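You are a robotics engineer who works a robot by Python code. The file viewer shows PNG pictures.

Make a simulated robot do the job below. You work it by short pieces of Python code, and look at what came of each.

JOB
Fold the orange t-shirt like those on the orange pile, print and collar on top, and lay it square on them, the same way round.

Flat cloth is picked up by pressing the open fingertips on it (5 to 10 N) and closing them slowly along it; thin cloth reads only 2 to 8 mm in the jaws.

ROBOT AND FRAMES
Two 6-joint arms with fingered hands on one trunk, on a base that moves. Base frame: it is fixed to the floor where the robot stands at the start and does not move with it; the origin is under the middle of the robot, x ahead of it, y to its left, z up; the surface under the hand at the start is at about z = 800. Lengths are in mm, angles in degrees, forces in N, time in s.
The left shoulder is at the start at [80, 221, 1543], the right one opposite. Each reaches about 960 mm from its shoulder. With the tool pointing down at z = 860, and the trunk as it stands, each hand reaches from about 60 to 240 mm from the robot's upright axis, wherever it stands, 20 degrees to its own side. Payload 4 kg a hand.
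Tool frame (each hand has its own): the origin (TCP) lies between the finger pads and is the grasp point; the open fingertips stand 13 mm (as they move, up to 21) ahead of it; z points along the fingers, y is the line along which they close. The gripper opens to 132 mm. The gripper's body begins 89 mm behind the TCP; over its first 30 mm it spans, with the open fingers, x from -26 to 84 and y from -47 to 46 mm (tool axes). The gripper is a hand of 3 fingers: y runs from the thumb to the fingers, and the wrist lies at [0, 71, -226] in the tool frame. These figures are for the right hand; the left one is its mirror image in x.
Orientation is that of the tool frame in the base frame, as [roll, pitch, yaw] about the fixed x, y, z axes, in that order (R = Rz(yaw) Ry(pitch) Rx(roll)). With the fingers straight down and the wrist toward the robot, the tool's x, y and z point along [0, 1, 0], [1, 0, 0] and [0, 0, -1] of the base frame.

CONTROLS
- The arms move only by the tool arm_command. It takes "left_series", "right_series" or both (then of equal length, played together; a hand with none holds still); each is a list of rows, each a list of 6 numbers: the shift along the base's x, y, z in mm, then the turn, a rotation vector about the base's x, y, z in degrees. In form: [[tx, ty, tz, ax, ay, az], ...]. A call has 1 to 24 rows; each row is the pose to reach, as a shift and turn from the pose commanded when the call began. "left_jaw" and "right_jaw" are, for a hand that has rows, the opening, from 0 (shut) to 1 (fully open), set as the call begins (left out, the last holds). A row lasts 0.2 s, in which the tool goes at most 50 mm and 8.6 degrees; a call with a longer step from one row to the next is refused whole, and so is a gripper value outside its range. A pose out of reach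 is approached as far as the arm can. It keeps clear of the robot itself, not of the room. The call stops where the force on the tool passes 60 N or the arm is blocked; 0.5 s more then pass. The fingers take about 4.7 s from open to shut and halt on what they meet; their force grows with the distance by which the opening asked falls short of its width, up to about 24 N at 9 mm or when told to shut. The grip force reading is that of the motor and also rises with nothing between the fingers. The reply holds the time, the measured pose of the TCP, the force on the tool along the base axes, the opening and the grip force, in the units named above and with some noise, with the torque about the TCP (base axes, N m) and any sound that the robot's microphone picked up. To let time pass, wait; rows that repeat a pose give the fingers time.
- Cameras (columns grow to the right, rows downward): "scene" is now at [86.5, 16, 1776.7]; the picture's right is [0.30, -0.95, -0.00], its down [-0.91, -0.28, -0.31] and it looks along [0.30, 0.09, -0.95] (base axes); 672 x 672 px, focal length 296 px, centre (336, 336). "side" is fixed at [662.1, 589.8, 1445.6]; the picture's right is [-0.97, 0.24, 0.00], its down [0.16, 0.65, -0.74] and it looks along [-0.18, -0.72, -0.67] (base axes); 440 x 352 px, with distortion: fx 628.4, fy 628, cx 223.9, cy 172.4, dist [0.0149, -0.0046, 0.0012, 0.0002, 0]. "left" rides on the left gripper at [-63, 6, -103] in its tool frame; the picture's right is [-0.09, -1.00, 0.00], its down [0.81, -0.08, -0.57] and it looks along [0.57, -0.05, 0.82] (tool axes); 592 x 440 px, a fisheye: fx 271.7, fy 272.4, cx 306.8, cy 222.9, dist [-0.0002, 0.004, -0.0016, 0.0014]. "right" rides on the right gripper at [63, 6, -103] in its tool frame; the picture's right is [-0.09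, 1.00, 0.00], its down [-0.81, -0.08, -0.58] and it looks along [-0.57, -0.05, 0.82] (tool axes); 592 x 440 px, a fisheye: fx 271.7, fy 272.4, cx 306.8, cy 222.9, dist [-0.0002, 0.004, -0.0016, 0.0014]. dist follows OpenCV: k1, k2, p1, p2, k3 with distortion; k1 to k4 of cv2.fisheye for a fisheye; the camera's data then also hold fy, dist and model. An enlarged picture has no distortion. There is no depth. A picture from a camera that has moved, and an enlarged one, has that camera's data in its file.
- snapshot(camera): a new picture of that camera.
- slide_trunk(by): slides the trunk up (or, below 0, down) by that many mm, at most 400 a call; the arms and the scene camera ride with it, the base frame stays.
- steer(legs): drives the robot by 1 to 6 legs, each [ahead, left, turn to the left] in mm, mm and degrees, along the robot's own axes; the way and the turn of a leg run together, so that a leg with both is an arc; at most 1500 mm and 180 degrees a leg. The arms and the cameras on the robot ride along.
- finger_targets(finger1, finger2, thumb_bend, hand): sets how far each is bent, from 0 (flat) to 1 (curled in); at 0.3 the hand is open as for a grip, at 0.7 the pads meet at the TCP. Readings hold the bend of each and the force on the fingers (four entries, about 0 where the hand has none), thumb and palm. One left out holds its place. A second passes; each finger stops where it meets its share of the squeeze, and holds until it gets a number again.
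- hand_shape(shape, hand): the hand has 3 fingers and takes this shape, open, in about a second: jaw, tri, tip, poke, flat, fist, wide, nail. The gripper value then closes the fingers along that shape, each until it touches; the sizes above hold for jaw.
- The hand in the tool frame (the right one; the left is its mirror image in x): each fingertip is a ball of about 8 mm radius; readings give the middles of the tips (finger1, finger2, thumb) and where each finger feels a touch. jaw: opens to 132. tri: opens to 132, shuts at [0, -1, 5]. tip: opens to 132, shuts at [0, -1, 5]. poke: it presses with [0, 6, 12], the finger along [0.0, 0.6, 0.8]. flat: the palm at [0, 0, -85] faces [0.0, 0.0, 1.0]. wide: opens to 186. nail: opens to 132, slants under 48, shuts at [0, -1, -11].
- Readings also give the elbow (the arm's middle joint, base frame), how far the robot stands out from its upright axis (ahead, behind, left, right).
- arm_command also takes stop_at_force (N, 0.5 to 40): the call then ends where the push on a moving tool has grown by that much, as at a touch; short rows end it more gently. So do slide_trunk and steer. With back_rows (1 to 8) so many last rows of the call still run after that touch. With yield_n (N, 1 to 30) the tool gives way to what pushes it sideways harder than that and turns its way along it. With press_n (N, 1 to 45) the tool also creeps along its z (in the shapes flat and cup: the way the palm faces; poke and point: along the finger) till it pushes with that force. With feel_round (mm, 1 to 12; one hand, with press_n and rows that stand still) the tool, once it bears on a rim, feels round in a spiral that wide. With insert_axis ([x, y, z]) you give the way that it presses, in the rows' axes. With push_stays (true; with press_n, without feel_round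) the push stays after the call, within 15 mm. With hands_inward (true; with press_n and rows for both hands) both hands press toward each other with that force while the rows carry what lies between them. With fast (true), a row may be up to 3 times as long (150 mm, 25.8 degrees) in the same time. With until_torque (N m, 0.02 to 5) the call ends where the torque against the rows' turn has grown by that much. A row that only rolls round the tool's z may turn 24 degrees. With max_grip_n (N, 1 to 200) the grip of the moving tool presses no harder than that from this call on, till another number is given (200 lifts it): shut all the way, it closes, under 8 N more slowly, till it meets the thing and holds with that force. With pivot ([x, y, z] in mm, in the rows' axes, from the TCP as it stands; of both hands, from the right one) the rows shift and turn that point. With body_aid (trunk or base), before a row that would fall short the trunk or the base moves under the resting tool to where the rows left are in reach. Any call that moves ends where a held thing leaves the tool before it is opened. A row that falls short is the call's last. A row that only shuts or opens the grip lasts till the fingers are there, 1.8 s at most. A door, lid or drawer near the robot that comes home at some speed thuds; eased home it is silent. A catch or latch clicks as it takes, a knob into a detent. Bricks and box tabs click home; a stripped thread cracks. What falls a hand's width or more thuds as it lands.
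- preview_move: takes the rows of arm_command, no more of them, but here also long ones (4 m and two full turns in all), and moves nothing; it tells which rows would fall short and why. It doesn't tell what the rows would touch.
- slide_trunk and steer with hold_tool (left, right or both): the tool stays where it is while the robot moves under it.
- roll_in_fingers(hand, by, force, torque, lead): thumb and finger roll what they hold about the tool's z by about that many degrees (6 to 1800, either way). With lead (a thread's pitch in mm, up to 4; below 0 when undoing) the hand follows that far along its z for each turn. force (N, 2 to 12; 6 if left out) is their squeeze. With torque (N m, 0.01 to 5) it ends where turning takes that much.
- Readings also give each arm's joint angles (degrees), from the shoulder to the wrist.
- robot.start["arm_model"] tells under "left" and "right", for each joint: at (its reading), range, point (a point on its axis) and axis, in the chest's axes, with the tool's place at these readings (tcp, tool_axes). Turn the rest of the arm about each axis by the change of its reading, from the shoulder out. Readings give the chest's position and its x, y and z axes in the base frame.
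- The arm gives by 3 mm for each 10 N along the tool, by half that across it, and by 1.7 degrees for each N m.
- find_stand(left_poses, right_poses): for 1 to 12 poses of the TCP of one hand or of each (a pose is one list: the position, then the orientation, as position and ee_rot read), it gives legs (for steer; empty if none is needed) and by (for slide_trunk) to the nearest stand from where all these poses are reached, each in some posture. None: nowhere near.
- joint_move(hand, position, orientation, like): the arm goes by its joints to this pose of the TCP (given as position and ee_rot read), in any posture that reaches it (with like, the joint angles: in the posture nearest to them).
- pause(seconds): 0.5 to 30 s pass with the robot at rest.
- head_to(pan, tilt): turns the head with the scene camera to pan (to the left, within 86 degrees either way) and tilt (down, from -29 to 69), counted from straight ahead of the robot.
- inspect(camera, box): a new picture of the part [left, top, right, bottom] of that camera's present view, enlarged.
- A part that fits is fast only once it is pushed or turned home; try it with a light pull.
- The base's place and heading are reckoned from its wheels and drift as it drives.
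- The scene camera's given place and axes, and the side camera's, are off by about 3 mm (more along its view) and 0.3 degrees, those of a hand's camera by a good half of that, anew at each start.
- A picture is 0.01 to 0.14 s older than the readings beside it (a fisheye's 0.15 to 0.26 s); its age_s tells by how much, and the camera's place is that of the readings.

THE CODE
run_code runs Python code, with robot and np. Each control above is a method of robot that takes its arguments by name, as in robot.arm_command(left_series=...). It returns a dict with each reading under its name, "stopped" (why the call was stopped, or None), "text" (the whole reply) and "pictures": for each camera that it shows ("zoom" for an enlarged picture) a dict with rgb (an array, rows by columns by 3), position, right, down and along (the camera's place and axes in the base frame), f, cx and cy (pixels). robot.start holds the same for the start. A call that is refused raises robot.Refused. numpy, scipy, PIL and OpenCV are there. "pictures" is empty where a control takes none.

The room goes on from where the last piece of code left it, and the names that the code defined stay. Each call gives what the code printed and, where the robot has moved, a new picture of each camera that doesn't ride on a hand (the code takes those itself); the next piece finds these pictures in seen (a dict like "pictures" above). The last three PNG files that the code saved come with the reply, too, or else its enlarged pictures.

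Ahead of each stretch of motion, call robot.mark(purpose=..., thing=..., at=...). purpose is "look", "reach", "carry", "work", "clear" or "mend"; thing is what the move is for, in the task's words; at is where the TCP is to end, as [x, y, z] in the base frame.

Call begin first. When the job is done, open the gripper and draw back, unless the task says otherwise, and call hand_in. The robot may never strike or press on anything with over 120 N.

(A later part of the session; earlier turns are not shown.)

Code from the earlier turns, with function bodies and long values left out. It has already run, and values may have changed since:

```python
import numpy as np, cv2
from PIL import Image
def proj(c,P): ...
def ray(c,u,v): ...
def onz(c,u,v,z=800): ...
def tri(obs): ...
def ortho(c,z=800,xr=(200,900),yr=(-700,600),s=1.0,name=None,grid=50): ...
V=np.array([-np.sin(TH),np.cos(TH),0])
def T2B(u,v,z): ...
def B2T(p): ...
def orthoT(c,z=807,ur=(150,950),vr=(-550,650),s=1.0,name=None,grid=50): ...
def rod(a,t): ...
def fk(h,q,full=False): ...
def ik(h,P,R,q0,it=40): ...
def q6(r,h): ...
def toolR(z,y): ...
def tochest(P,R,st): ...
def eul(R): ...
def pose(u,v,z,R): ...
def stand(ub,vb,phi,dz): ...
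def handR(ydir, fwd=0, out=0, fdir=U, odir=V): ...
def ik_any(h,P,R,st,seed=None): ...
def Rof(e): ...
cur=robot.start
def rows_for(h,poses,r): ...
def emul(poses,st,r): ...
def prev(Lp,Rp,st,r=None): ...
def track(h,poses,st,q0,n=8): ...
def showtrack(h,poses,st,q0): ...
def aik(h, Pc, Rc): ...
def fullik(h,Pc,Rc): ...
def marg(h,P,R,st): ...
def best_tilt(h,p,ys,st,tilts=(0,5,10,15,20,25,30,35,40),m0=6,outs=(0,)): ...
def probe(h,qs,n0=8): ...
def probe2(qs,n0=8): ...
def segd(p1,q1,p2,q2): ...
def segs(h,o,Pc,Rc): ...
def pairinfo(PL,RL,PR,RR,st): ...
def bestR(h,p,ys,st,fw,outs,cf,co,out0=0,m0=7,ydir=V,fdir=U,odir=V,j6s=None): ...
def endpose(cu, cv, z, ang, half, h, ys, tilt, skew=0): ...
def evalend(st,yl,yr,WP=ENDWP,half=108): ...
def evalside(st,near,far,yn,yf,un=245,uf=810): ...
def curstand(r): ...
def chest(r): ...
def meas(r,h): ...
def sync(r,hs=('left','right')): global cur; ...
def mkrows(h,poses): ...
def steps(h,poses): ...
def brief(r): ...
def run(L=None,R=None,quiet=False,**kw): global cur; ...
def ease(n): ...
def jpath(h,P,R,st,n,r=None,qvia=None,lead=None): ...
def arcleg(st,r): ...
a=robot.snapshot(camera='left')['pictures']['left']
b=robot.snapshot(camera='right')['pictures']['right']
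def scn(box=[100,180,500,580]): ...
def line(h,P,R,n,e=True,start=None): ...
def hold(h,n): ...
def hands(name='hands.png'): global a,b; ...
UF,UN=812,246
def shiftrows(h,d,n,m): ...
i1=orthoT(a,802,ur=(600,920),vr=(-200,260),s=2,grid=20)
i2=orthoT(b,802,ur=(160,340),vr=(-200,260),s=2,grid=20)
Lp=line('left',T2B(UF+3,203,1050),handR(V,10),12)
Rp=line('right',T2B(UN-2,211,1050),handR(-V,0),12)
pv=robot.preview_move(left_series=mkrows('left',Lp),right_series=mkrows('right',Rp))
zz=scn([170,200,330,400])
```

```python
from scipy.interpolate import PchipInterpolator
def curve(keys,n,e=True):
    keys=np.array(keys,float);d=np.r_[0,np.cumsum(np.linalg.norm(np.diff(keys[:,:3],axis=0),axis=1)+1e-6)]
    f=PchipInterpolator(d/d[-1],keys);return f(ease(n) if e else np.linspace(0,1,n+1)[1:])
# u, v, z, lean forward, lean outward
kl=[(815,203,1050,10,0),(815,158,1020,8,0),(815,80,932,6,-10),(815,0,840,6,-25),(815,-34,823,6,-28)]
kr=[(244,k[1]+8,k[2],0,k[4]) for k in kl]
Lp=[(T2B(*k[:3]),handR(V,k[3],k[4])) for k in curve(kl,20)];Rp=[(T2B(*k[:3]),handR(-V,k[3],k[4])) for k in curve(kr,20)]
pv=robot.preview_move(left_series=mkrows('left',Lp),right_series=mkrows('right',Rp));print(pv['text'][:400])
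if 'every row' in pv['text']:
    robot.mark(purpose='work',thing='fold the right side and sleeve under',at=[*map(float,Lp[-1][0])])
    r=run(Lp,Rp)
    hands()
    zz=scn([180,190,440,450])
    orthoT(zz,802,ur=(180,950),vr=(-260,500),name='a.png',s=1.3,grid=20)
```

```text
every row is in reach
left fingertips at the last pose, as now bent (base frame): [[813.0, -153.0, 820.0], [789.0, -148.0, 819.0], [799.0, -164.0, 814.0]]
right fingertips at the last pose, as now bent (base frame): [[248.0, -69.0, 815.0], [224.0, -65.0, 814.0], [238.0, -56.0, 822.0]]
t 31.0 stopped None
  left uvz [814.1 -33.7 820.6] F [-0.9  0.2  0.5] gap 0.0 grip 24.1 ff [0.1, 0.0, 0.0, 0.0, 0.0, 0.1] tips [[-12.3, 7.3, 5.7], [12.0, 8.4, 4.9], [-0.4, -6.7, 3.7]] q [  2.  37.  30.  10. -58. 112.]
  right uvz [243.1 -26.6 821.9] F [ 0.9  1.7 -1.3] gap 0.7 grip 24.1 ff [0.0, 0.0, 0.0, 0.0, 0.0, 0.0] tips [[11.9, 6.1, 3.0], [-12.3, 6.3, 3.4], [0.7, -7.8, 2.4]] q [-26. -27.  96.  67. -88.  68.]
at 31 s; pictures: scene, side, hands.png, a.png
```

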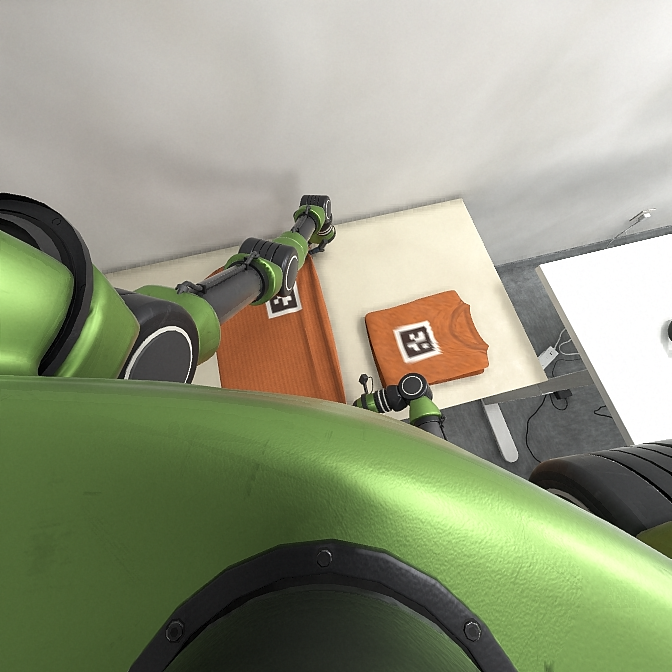

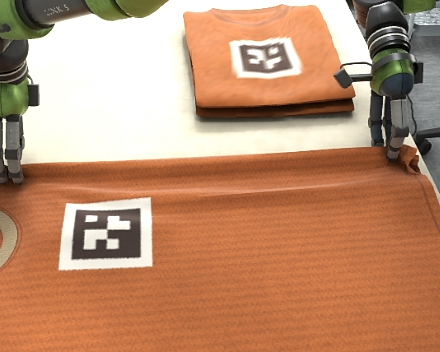

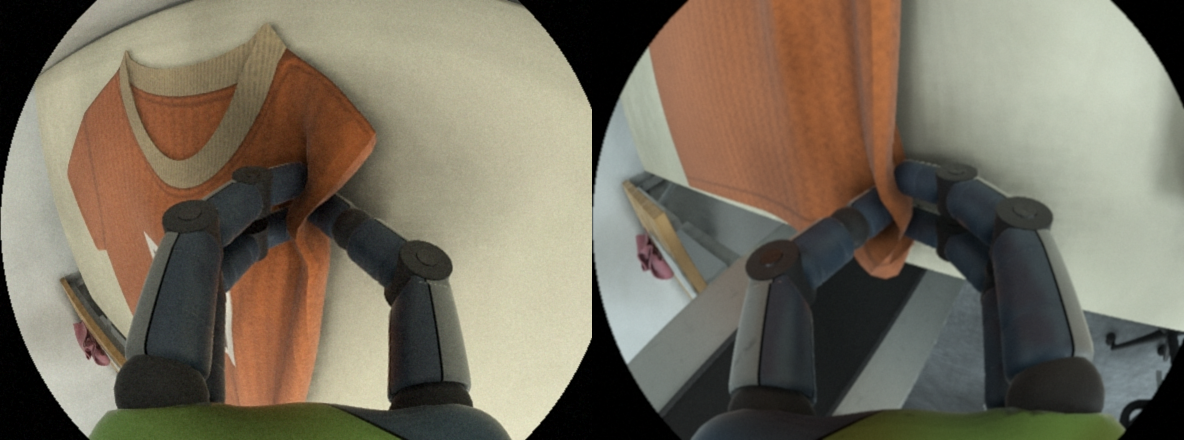

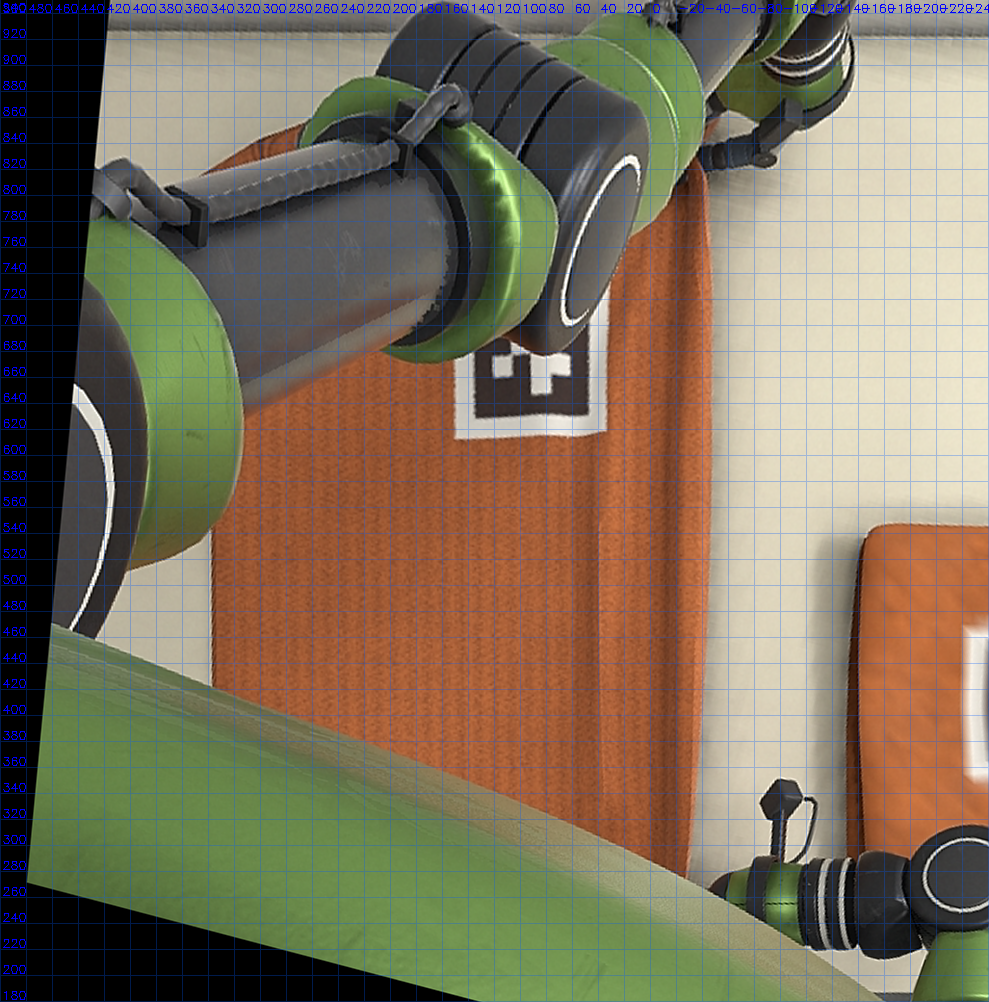

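```python
def zoom(cam,box,name=None):
    z=robot.inspect(camera=cam,box=box)['pictures']['zoom']
    if name: Image.fromarray(z['rgb']).save(name)
    return z
s1=zoom('side',[290,110,440,230]);s2=zoom('side',[0,120,150,240]);s3=zoom('side',[145,120,295,240])
Image.fromarray(np.hstack([s2['rgb'],s3['rgb'],s1['rgb']])).save('a.png')
h1=zoom('right',[120,90,360,330]);h2=zoom('left',[180,160,420,400])
Image.fromarray(np.hstack([h1['rgb'],h2['rgb']])).save('b.png')
h3=zoom('scene',[240,280,370,410],'c.png')
```

```text
at 31 s; pictures: a.png, b.png, c.png
```

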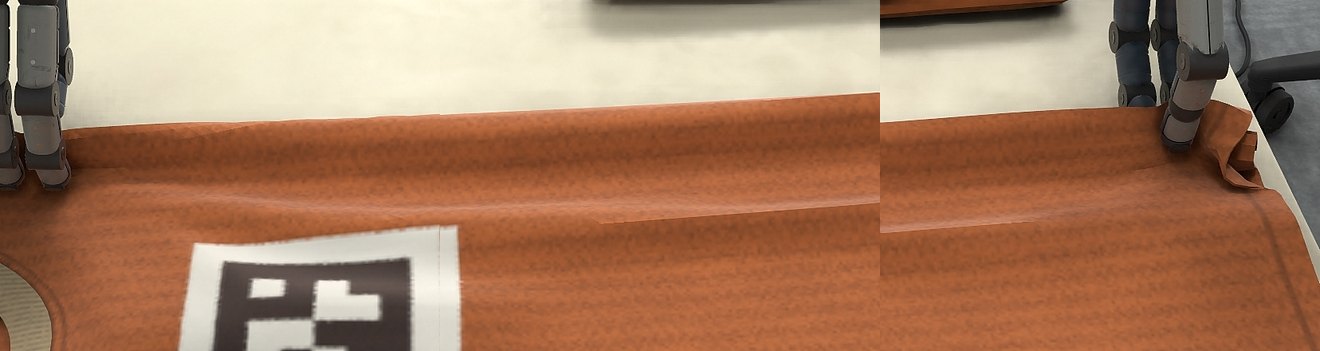

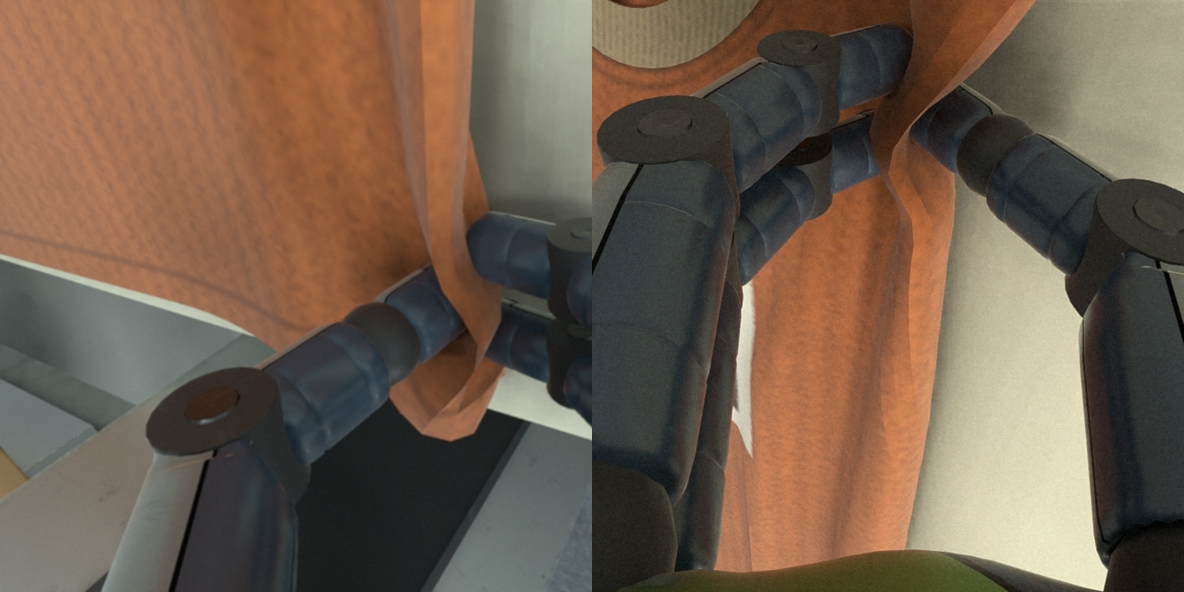

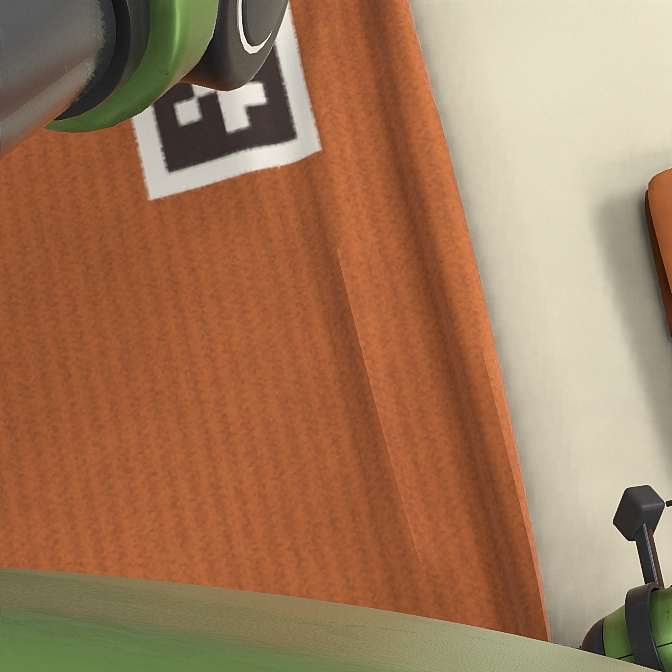

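```python
s1=zoom('side',[385,130,440,195]);Image.fromarray(s1['rgb']).resize((1100,880),Image.BICUBIC).save('a.png')
SD2=seen['side']
orthoT(SD2,802,ur=(180,900),vr=(-160,300),name='b.png',s=1.4,grid=20)
print('print BR',B2T(tri([(h3,321,151),(s2,458,226)] if False else [(h3,321,151),(SD2,151,198)])[0]))
print('print BL',B2T(tri([(h3,150,199),(SD2,152,266)])[0]))
```

```text
print BR [610.15562165  34.1883348  814.76819759]
print BL [610.45398775 149.61588524 803.02862086]
at 31 s; pictures: a.png, b.png
```

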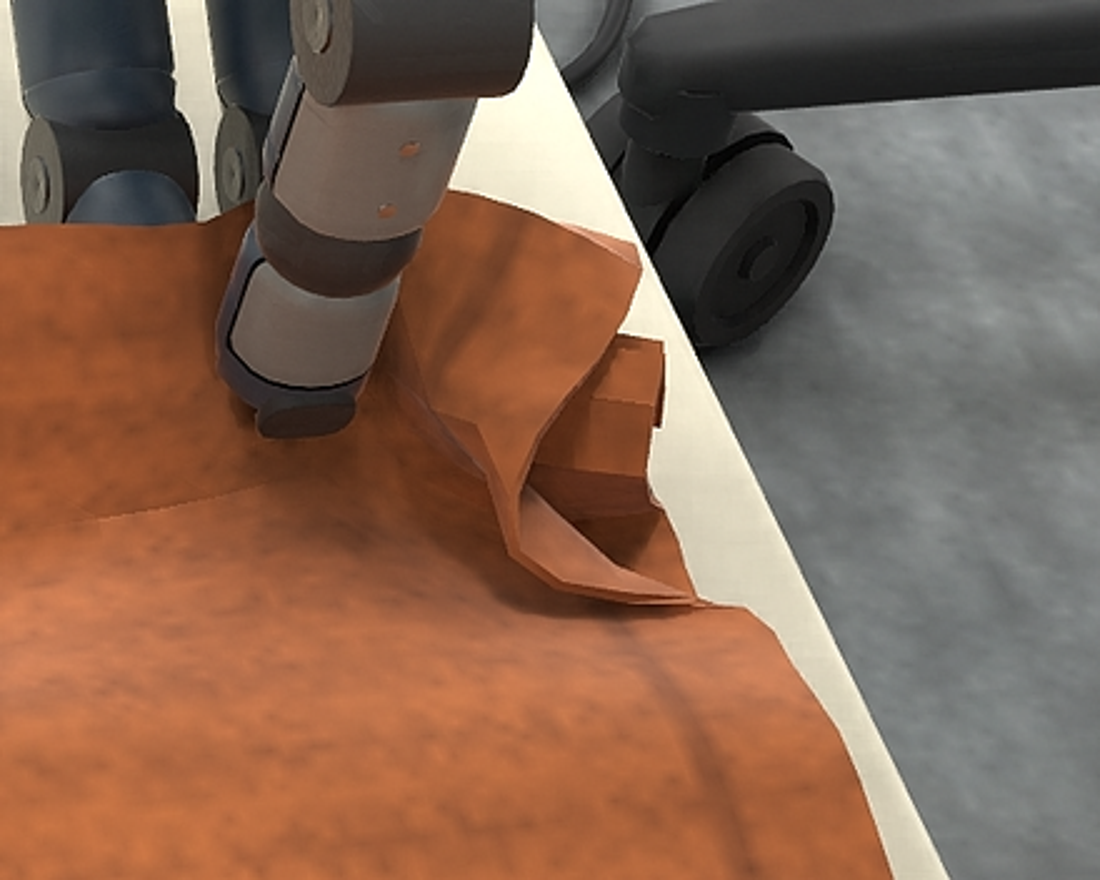

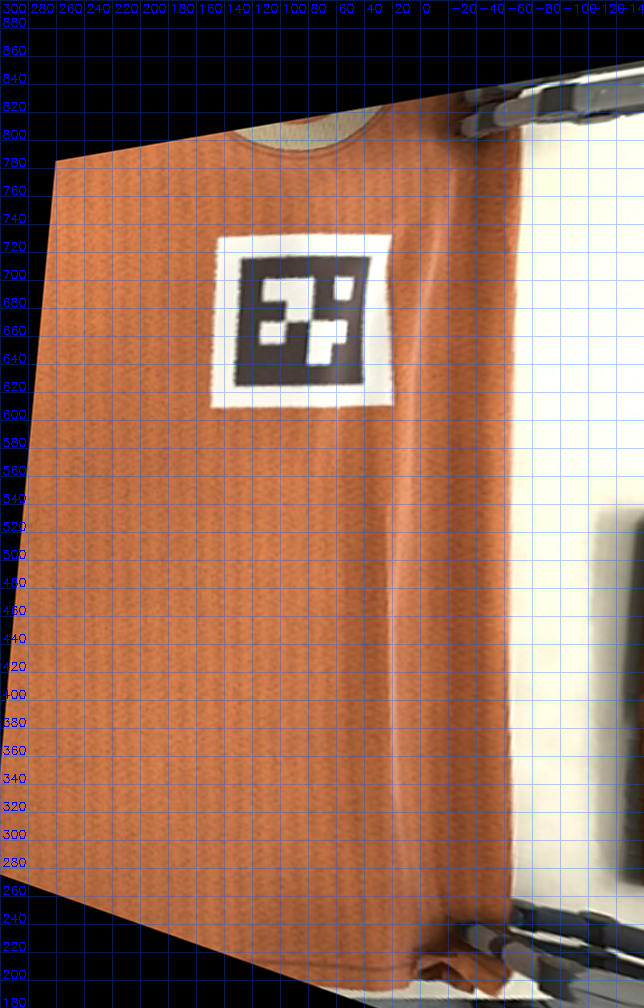

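```python
kl=[(815,-34,823,6,-28),(815,-38,842,6,-24),(815,-52,846,6,-22),(815,-64,832,6,-25),(815,-70,823,6,-28)]
kr=[(244,k[1]+8,k[2],0,k[4]) for k in kl]
Lp=[(T2B(*k[:3]),handR(V,k[3],k[4])) for k in curve(kl,9)];Rp=[(T2B(*k[:3]),handR(-V,k[3],k[4])) for k in curve(kr,9)]
pv=robot.preview_move(left_series=mkrows('left',Lp),right_series=mkrows('right',Rp));print(pv['text'][:400])
if 'every row' in pv['text']:
    robot.mark(purpose='work',thing='pull the tucked right flap straight',at=[*map(float,Lp[-1][0])])
    r=run(Lp,Rp)
    hands()
    zz=scn([180,190,440,450]);sd=robot.snapshot(camera='side')['pictures']['side']
    Image.fromarray(np.hstack([orthoT(c,802,ur=(180,900),vr=(-160,320),s=1.4,grid=20) for c in (zz,sd)])).save('a.png')
    s1=zoom('side',[385,110,440,175]);Image.fromarray(s1['rgb']).resize((880,704),Image.BICUBIC).save('b.png')
```

```text
left hand would fall short: row 9 (row 9: the arm is stretched; short by 5.0 mm and 1.0 degrees; the last pose is in reach with the trunk moved by -150.0 mm; with body_aid the robot looks for a place from which the rows are in reach)
left fingertips at the last pose, as now bent (base frame): [[807.0, -188.0, 820.0], [784.0, -183.0, 819.0], [793.0, -198.0, 814.0]]
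right fingertips at the last pose
at 31 s; pictures: scene, side
```

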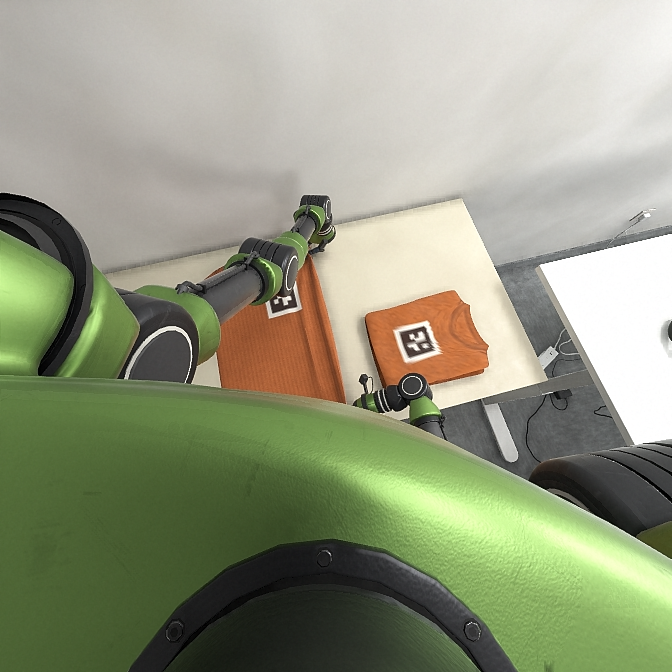

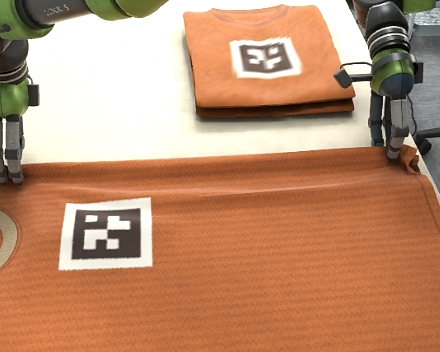

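```python
kl=[(815,-34,823,6,-28),(815,-38,842,8,-24),(815,-52,846,9,-22),(815,-64,832,10,-24),(815,-70,825,11,-26)]
kr=[(244,k[1]+8,k[2]-(2 if i==4 else 0),0,k[4]) for i,k in enumerate(kl)]
Lp=[(T2B(*k[:3]),handR(V,k[3],k[4])) for k in curve(kl,9)];Rp=[(T2B(*k[:3]),handR(-V,k[3],k[4])) for k in curve(kr,9)]
pv=robot.preview_move(left_series=mkrows('left',Lp),right_series=mkrows('right',Rp));print(pv['text'][:400])
if 'every row' in pv['text']:
    robot.mark(purpose='work',thing='pull the tucked right flap straight',at=[*map(float,Lp[-1][0])])
    r=run(Lp,Rp)
    hands()
    zz=scn([180,190,440,450]);sd=robot.snapshot(camera='side')['pictures']['side']
    Image.fromarray(np.hstack([orthoT(c,802,ur=(180,900),vr=(-160,320),s=1.4,grid=20) for c in (zz,sd)])).save('a.png')
    s1=zoom('side',[385,110,440,175]);Image.fromarray(s1['rgb']).resize((880,704),Image.BICUBIC).save('b.png')
```

```text
every row is in reach
left fingertips at the last pose, as now bent (base frame): [[808.0, -189.0, 822.0], [784.0, -183.0, 820.0], [794.0, -199.0, 816.0]]
right fingertips at the last pose, as now bent (base frame): [[242.0, -105.0, 815.0], [219.0, -101.0, 815.0], [232.0, -91.0, 822.0]]
t 33.8 stopped None
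  left uvz [813.4 -69.4 822.2] F [-0.5 -0.2  0.9] gap 0.0 grip 23.8 ff [0.1, 0.1, 0.0, 0.1, 0.0, 0.0] tips [[-12.3, 7.3, 5.7], [12.0, 8.4, 4.9], [-0.4, -6.7, 3.7]] q [ -1.  35.  33.   9. -54. 113.]
  right uvz [242.9 -63.2 821.6] F [ 0.9  1.6 -1.1] gap 0.7 grip 23.9 ff [0.1, 0.1, 0.0, 0.0, 0.0, 0.1] tips [[11.9, 6.1, 3.0], [-12.3, 6.3, 3.4], [0.7, -7.8, 2.4]] q [-16. -26.  97.  62. -96.  65.]
at 34 s; pictures: scene, side, hands.png, a.png, b.png
```

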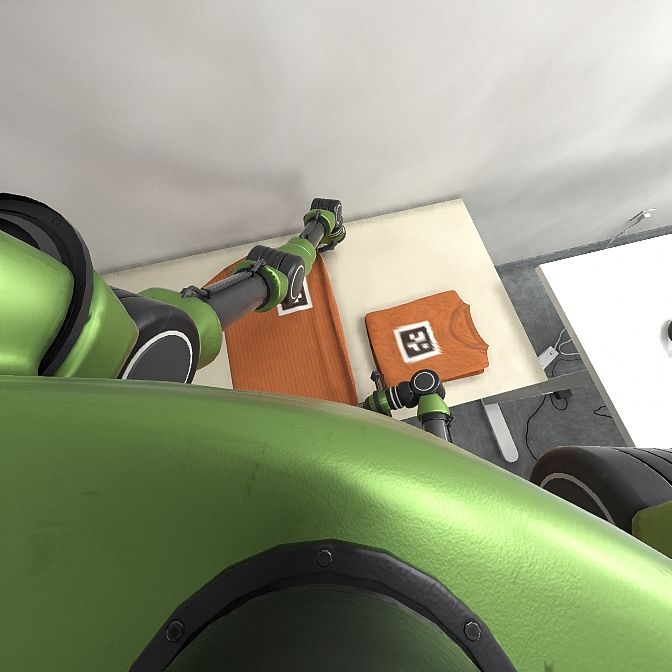

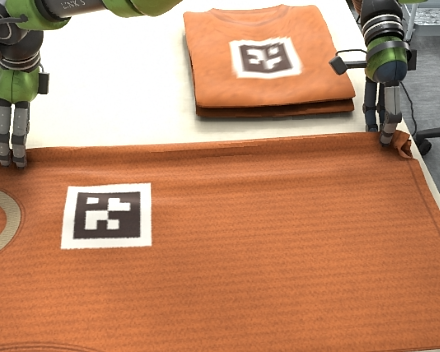

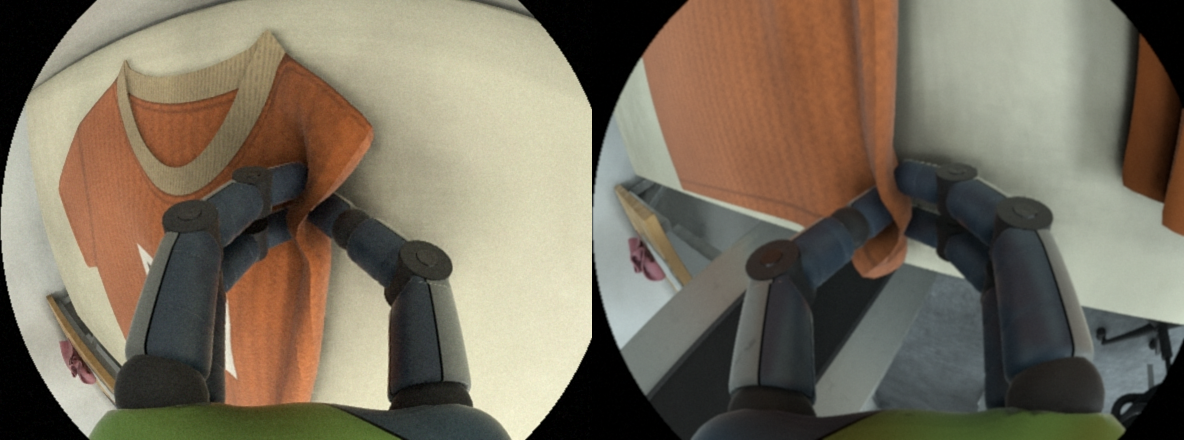

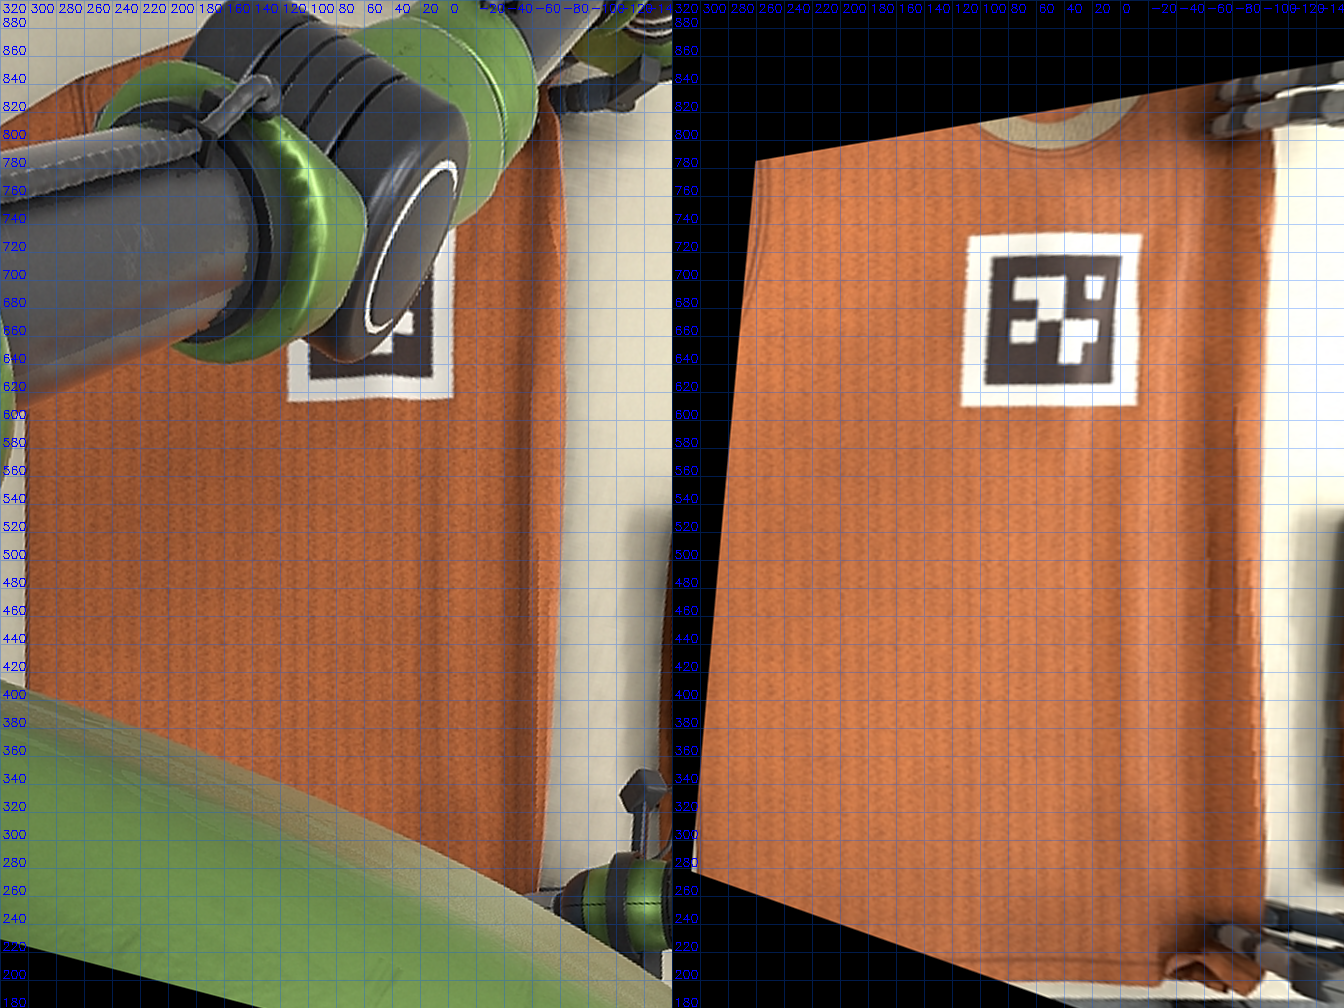

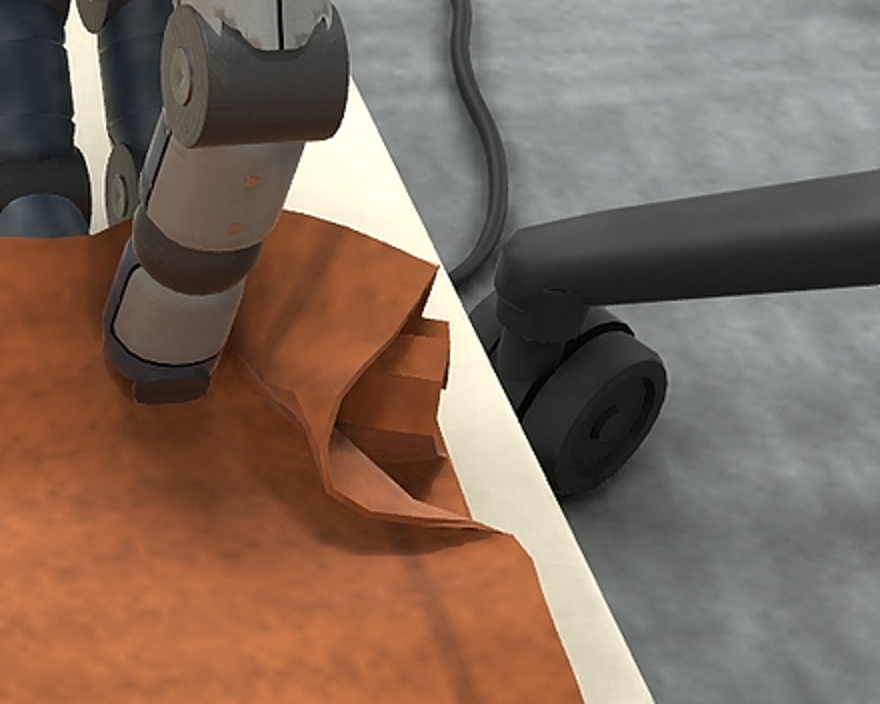

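```python
def both(kl,kr,n,e=True):
    return [(T2B(*k[:3]),handR(V,k[3],k[4])) for k in curve(kl,n,e)],[(T2B(*k[:3]),handR(-V,k[3],k[4])) for k in curve(kr,n,e)]
def ok(Lp,Rp):
    pv=robot.preview_move(left_series=mkrows('left',Lp),right_series=mkrows('right',Rp))
    s=steps('left',Lp),steps('right',Rp)
    g='every row' in pv['text'] and max(s[0][0],s[1][0])<50 and max(s[0][1],s[1][1])<8.6
    if not g: print(pv['text'][:900],s)
    return g
L1,R1=both([(815,-70,825,11,-26),(815,-76,828,11,-24)],[(244,-62,823,0,-28),(244,-68,826,0,-26)],5,False)
L2,R2=both([(815,-76,828,11,-24),(815,-98,834,12,-18),(813,-110,850,12,-13),(812,-105,880,10,-8)],[(244,-68,826,0,-26),(244,-90,832,0,-20),(244,-102,850,0,-14),(244,-97,880,0,-8)],6,False)
if ok(L1+L2,R1+R2):
    robot.mark(purpose='clear',thing='let go of the right fold',at=[*map(float,L2[-1][0])])
    r=run(L1+L2,R1+R2,left_jaw=0.22,right_jaw=0.22)
    hands()
```

```text
t 37.6 stopped None
  left uvz [ 810.8 -104.9  877.7] F [ 0.  -0.2 -0.8] gap 30.4 grip 0.0 ff [0.0, 0.0, 0.0, 0.0, 0.1, 0.1] tips [[-11.5, 23.8, 5.0], [12.2, 22.7, 5.3], [-0.1, -24.2, 4.2]] q [  2.  26.  60.  26. -63. 108.]
  right uvz [243.2 -97.6 878.3] F [-0.4  0.4 -0.4] gap 29.0 grip 0.0 ff [0.0, 0.0, 0.0, 0.0, 0.0, 0.0] tips [[12.0, 22.4, 4.6], [-11.4, 23.7, 4.6], [0.5, -24.1, 3.9]] q [-24. -32. 117.  47. -92.  81.]
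at 38 s; pictures: scene, side, hands.png
```

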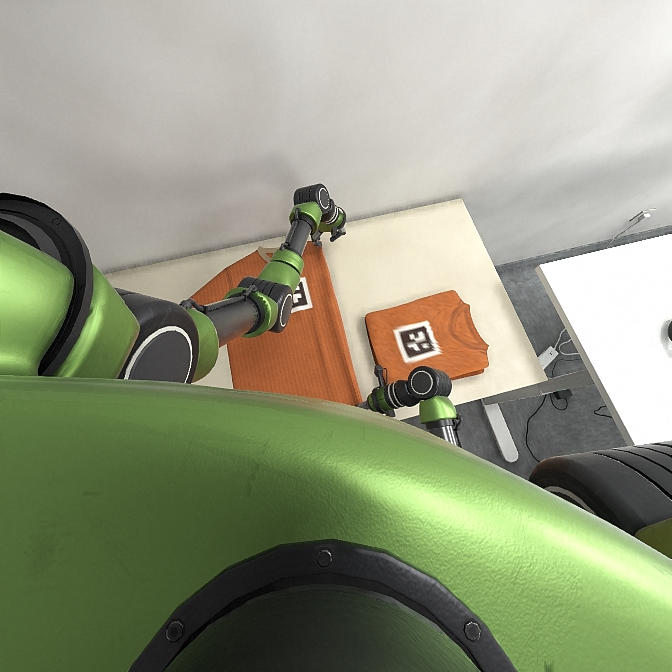

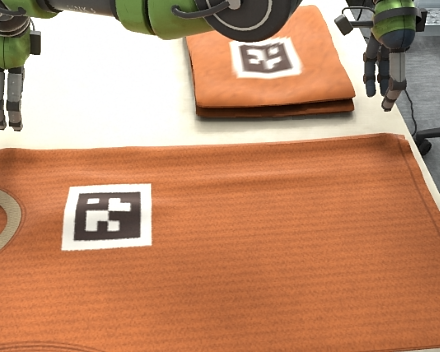

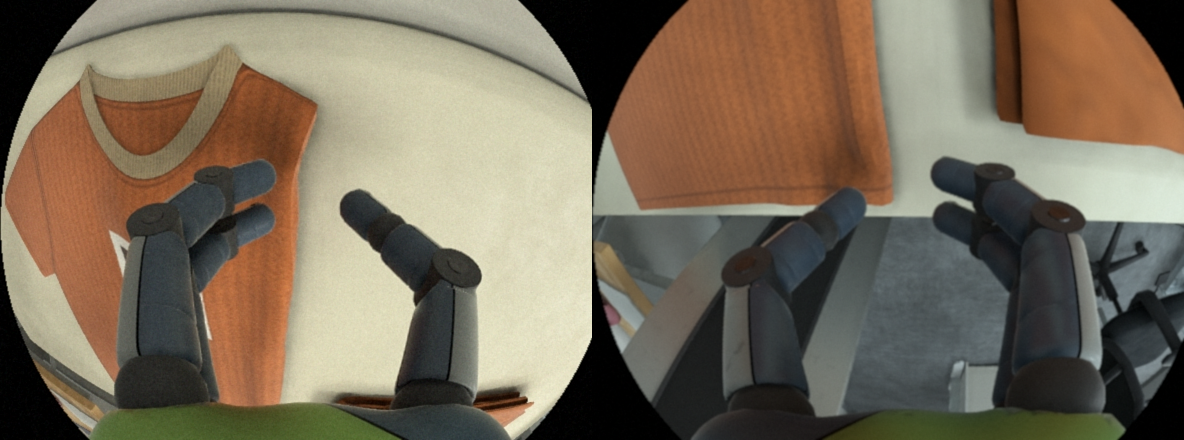

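```python
zz=scn([170,190,430,450]);sd=robot.snapshot(camera='side')['pictures']['side']
Image.fromarray(np.hstack([orthoT(c,803,ur=(180,920),vr=(-140,460),s=1.2,grid=20) for c in (zz,sd)])).save('a.png')
i1=orthoT(a,803,ur=(600,920),vr=(-140,460),s=2,grid=20);i2=orthoT(b,803,ur=(160,340),vr=(-140,460),s=2,grid=20)
Image.fromarray(np.vstack([i1,i2])).save('b.png')
s1=zoom('side',[290,110,440,230]);s2=zoom('side',[0,110,150,230]);s3=zoom('side',[145,110,295,230])
Image.fromarray(np.hstack([s2['rgb'],s3['rgb'],s1['rgb']])).save('c.png')
```

```text
at 38 s; pictures: a.png, b.png, c.png
```

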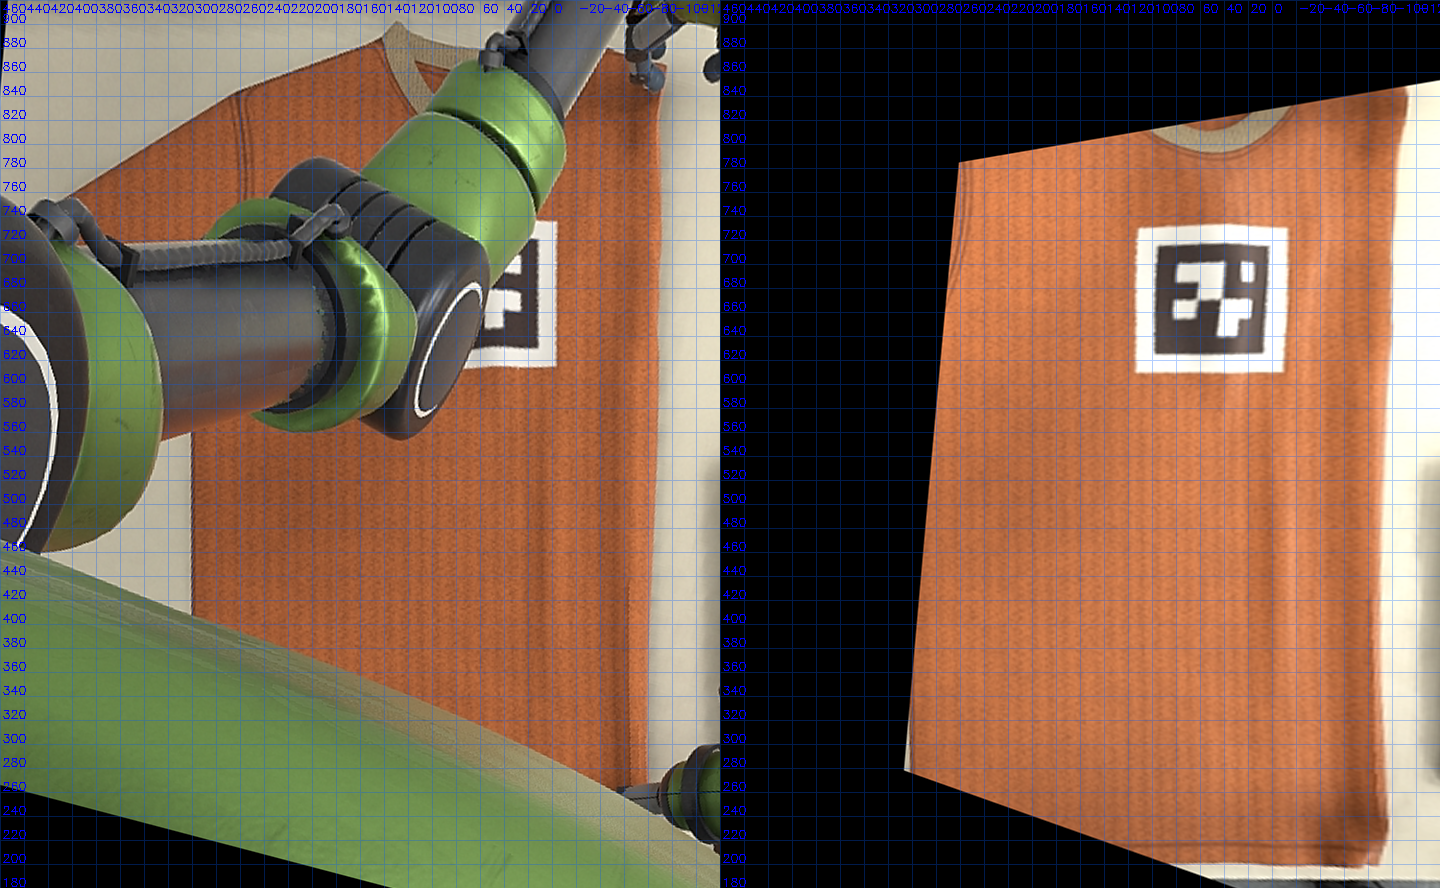

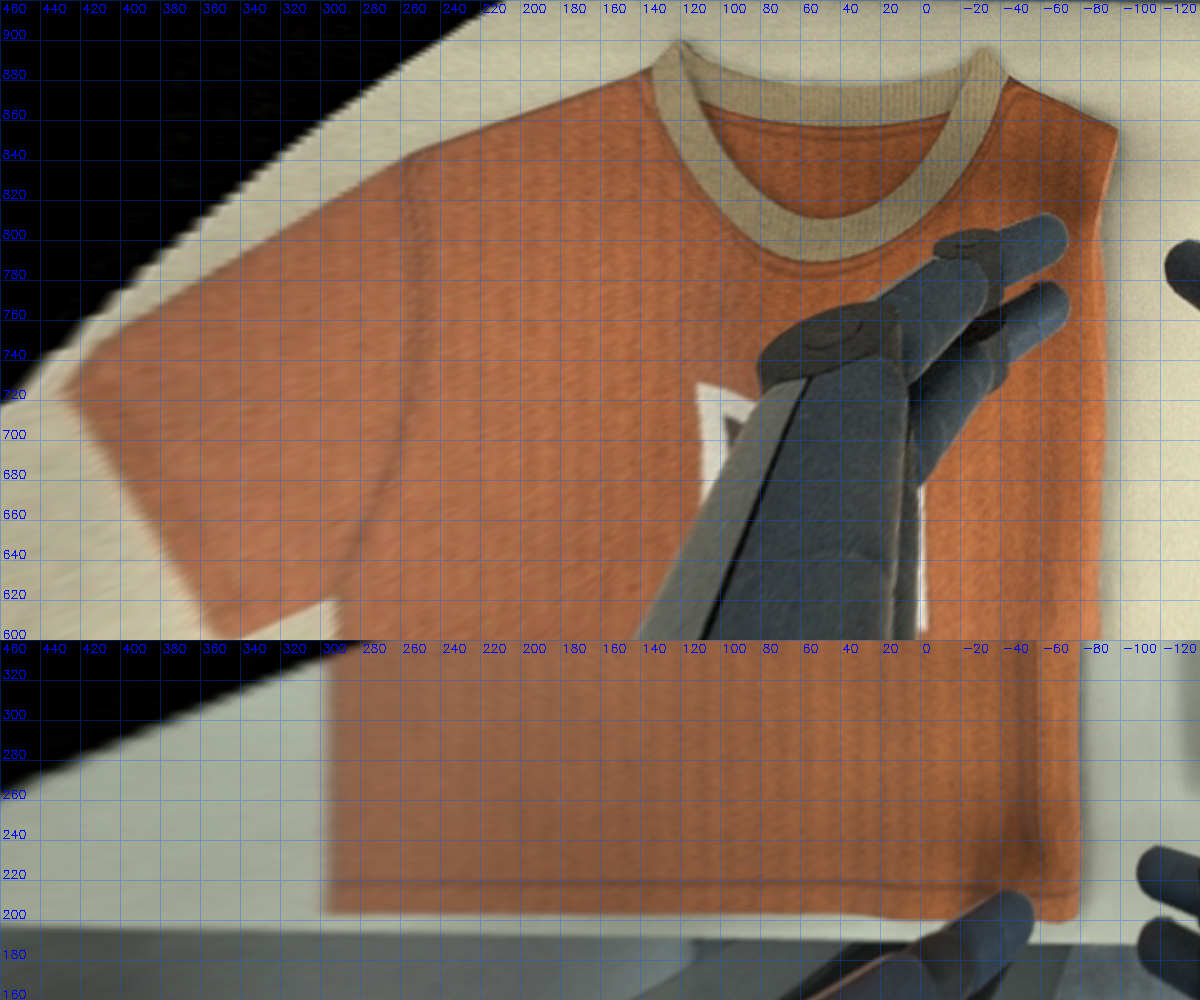

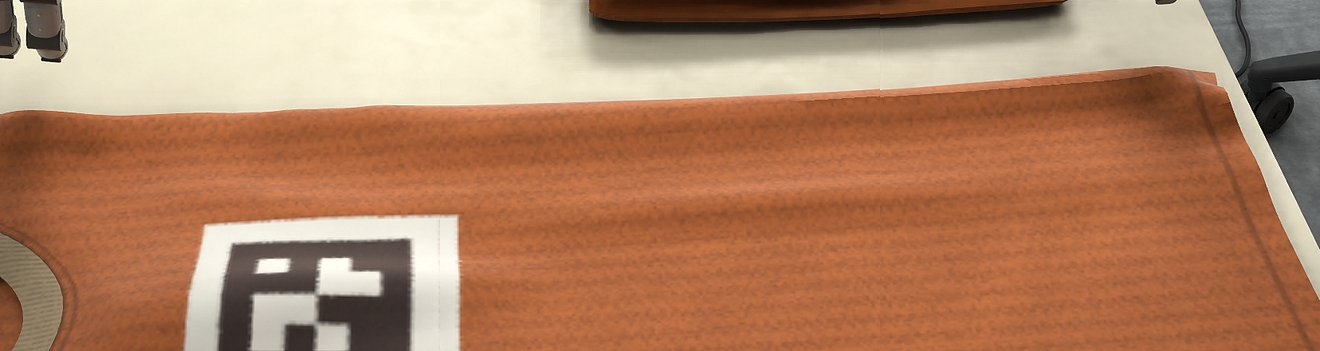

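```python
ST=curstand(cur)
for dz in (0,25):
  st=(*ST[:3],ST[3]+dz);print(dz)
  for v,z in [(186,816),(160,816),(30,940),(-95,1046),(40,925),(165,822),(205,850)]:
    s=''
    for h,u,ys,dv in (('left',814,1,0),('right',245,-1,7)):
        s+=f' {h}:'
        for f,o in [(0,0),(4,0),(8,0),(0,12),(8,12),(0,25),(8,25),(-8,0)]:
            m,oo=marg(h,T2B(u,v+dv,z),handR(ys*V,f,o),st);s+=f'{m:5.0f}'
    print(v,z,s)
```

```text
0
186 816  left:   22   27   31   11   23  -99    3    5 right:   15   12   10   11    7    8    4   19
160 816  left:   23   28   32   13   24  -99    7    7 right:   17   15   12   13    9   10    5   22
30 940  left:   27   29   31   27   32   26   32   23 right:   22   21   20   25   21   20   15   26
-95 1046  left:   24   26   28   28   33   31   37   21 right:    1   -0   -1    1   -2    3    2    1
40 925  left:   28   30   33   28   33   26   32   24 right:   25   24   23   25   20   19   14   29
165 822  left:   24   29   34   15   26  -99   10   10 right:   17   14   12   13    8    9    5   21
205 850  left:   26   28   30   22   26    2   17   19 right:   13   11    9   10    6    7    3   17
25
186 816  left:   12   18   24  -10   13  -99  -99  -99 right:   15   12   10   11    7    8    4   19
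160 816  left:   13   19   24   -3   15  -99  -99  -99 right:   17   15   12   13    9   10    5   22
30 940  left:   30   32   35   30   35   28   33   26 right:   26   25   24   27   21   20   15   30
-95 1046  left:   27   29   31   30   35   33   39   24 right:    5    3    2    5    2    8    5    5
40 925  left:   31   33   36   30   35   28   33   27 right:   30   29   28   25   20   19   14   33
165 822  left:   15   21   26    2   17  -99  -99  -11 right:   17   14   12   13    8    9    5   21
205 850  left:   24   29   33   13   24  -99    5    9 right:   13   11    9   10    6    7    3   17
at 38 s; pictures: none, as the robot has not moved
```

```python
La,Ra=both([(812,-105,880,10,-8),(812,20,895,6,-4),(812,150,875,3,0),(812,186,828,2,0)],[(244,-97,880,0,-8),(245,27,895,0,-4),(247,157,875,0,0),(247,193,828,0,0)],11)
# look ahead: lift and lay-down
Lb,Rb=both([(814,160,816,2,0),(815,40,935,5,10),(815,-94,1044,8,20)],[(246,167,816,0,0),(245,47,935,-2,10),(245,-87,1044,-3,22)],4)
Lc,Rc=both([(815,-94,1044,8,20),(815,40,925,8,20),(815,165,824,10,20),(815,205,850,10,12)],[(245,-87,1044,-3,22),(245,47,925,-3,22),(245,172,822,-3,22),(245,212,850,-3,12)],6)
print(robot.preview_move(left_series=mkrows('left',La+Lb+Lc),right_series=mkrows('right',Ra+Rb+Rc))['text'][:500])
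print([round(marg('right',*p,ST)[0]) for p in Rb+Rc],[round(marg('left',*p,ST)[0]) for p in Lb+Lc])
if ok(La,Ra):
    robot.mark(purpose='reach',thing='orange t-shirt, left side fold line',at=[*map(float,T2B(812,186,816))])
    r=run(La,Ra,left_jaw=0.45,right_jaw=0.45)
    hands()
    i1=orthoT(a,802,ur=(600,920),vr=(-120,460),s=2,grid=20);i2=orthoT(b,802,ur=(160,340),vr=(-120,460),s=2,grid=20)
    Image.fromarray(np.vstack([i1,i2])).save('b.png')
    zz=scn([170,190,430,450]);orthoT(zz,805,ur=(180,920),vr=(-140,460),s=1.3,grid=20,name='a.png')
```

```text
every row is in reach
left fingertips at the last pose, as now bent (base frame): [[852.0, 97.0, 840.0], [828.0, 99.0, 836.0], [833.0, 53.0, 849.0]]
right fingertips at the last pose, as now bent (base frame): [[282.0, 146.0, 848.0], [259.0, 150.0, 849.0], [278.0, 193.0, 839.0]]
[21, 26, 13, 2, 9, 18, 21, 15, 11, 12] [31, 30, 32, 36, 35, 34, 32, 32, 21, 27]
t 40.3 stopped None
  left uvz [811.1 186.9 825.3] F [ 0.4 -0.3 -0.3] gap 58.7 grip 0.1 ff [0.0, 0.0, 0.1, 0.0, 0.0, 0.1] tips [[-11.5, 37.6, 4.7], [11.3, 36.9, 5.2], [0.1, -39.3, 4.1]] q [ 39.  22.  56.  40. -83.  75.]
  right uvz [246.5 193.  826.6] F [ 0.4  0.1 -0.2] gap 58.7 grip 0.1 ff [0.1, 0.0, 0.0, 0.1, 0.0, 0.0] tips [[12.6, 37.3, 4.4], [-12.1, 37.4, 5.5], [0.1, -39.0, 4.0]] q [-92.  -5.  90.  24. -52. 140.]
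at 40 s; pictures: scene, side, hands.png, b.png, a.png
```

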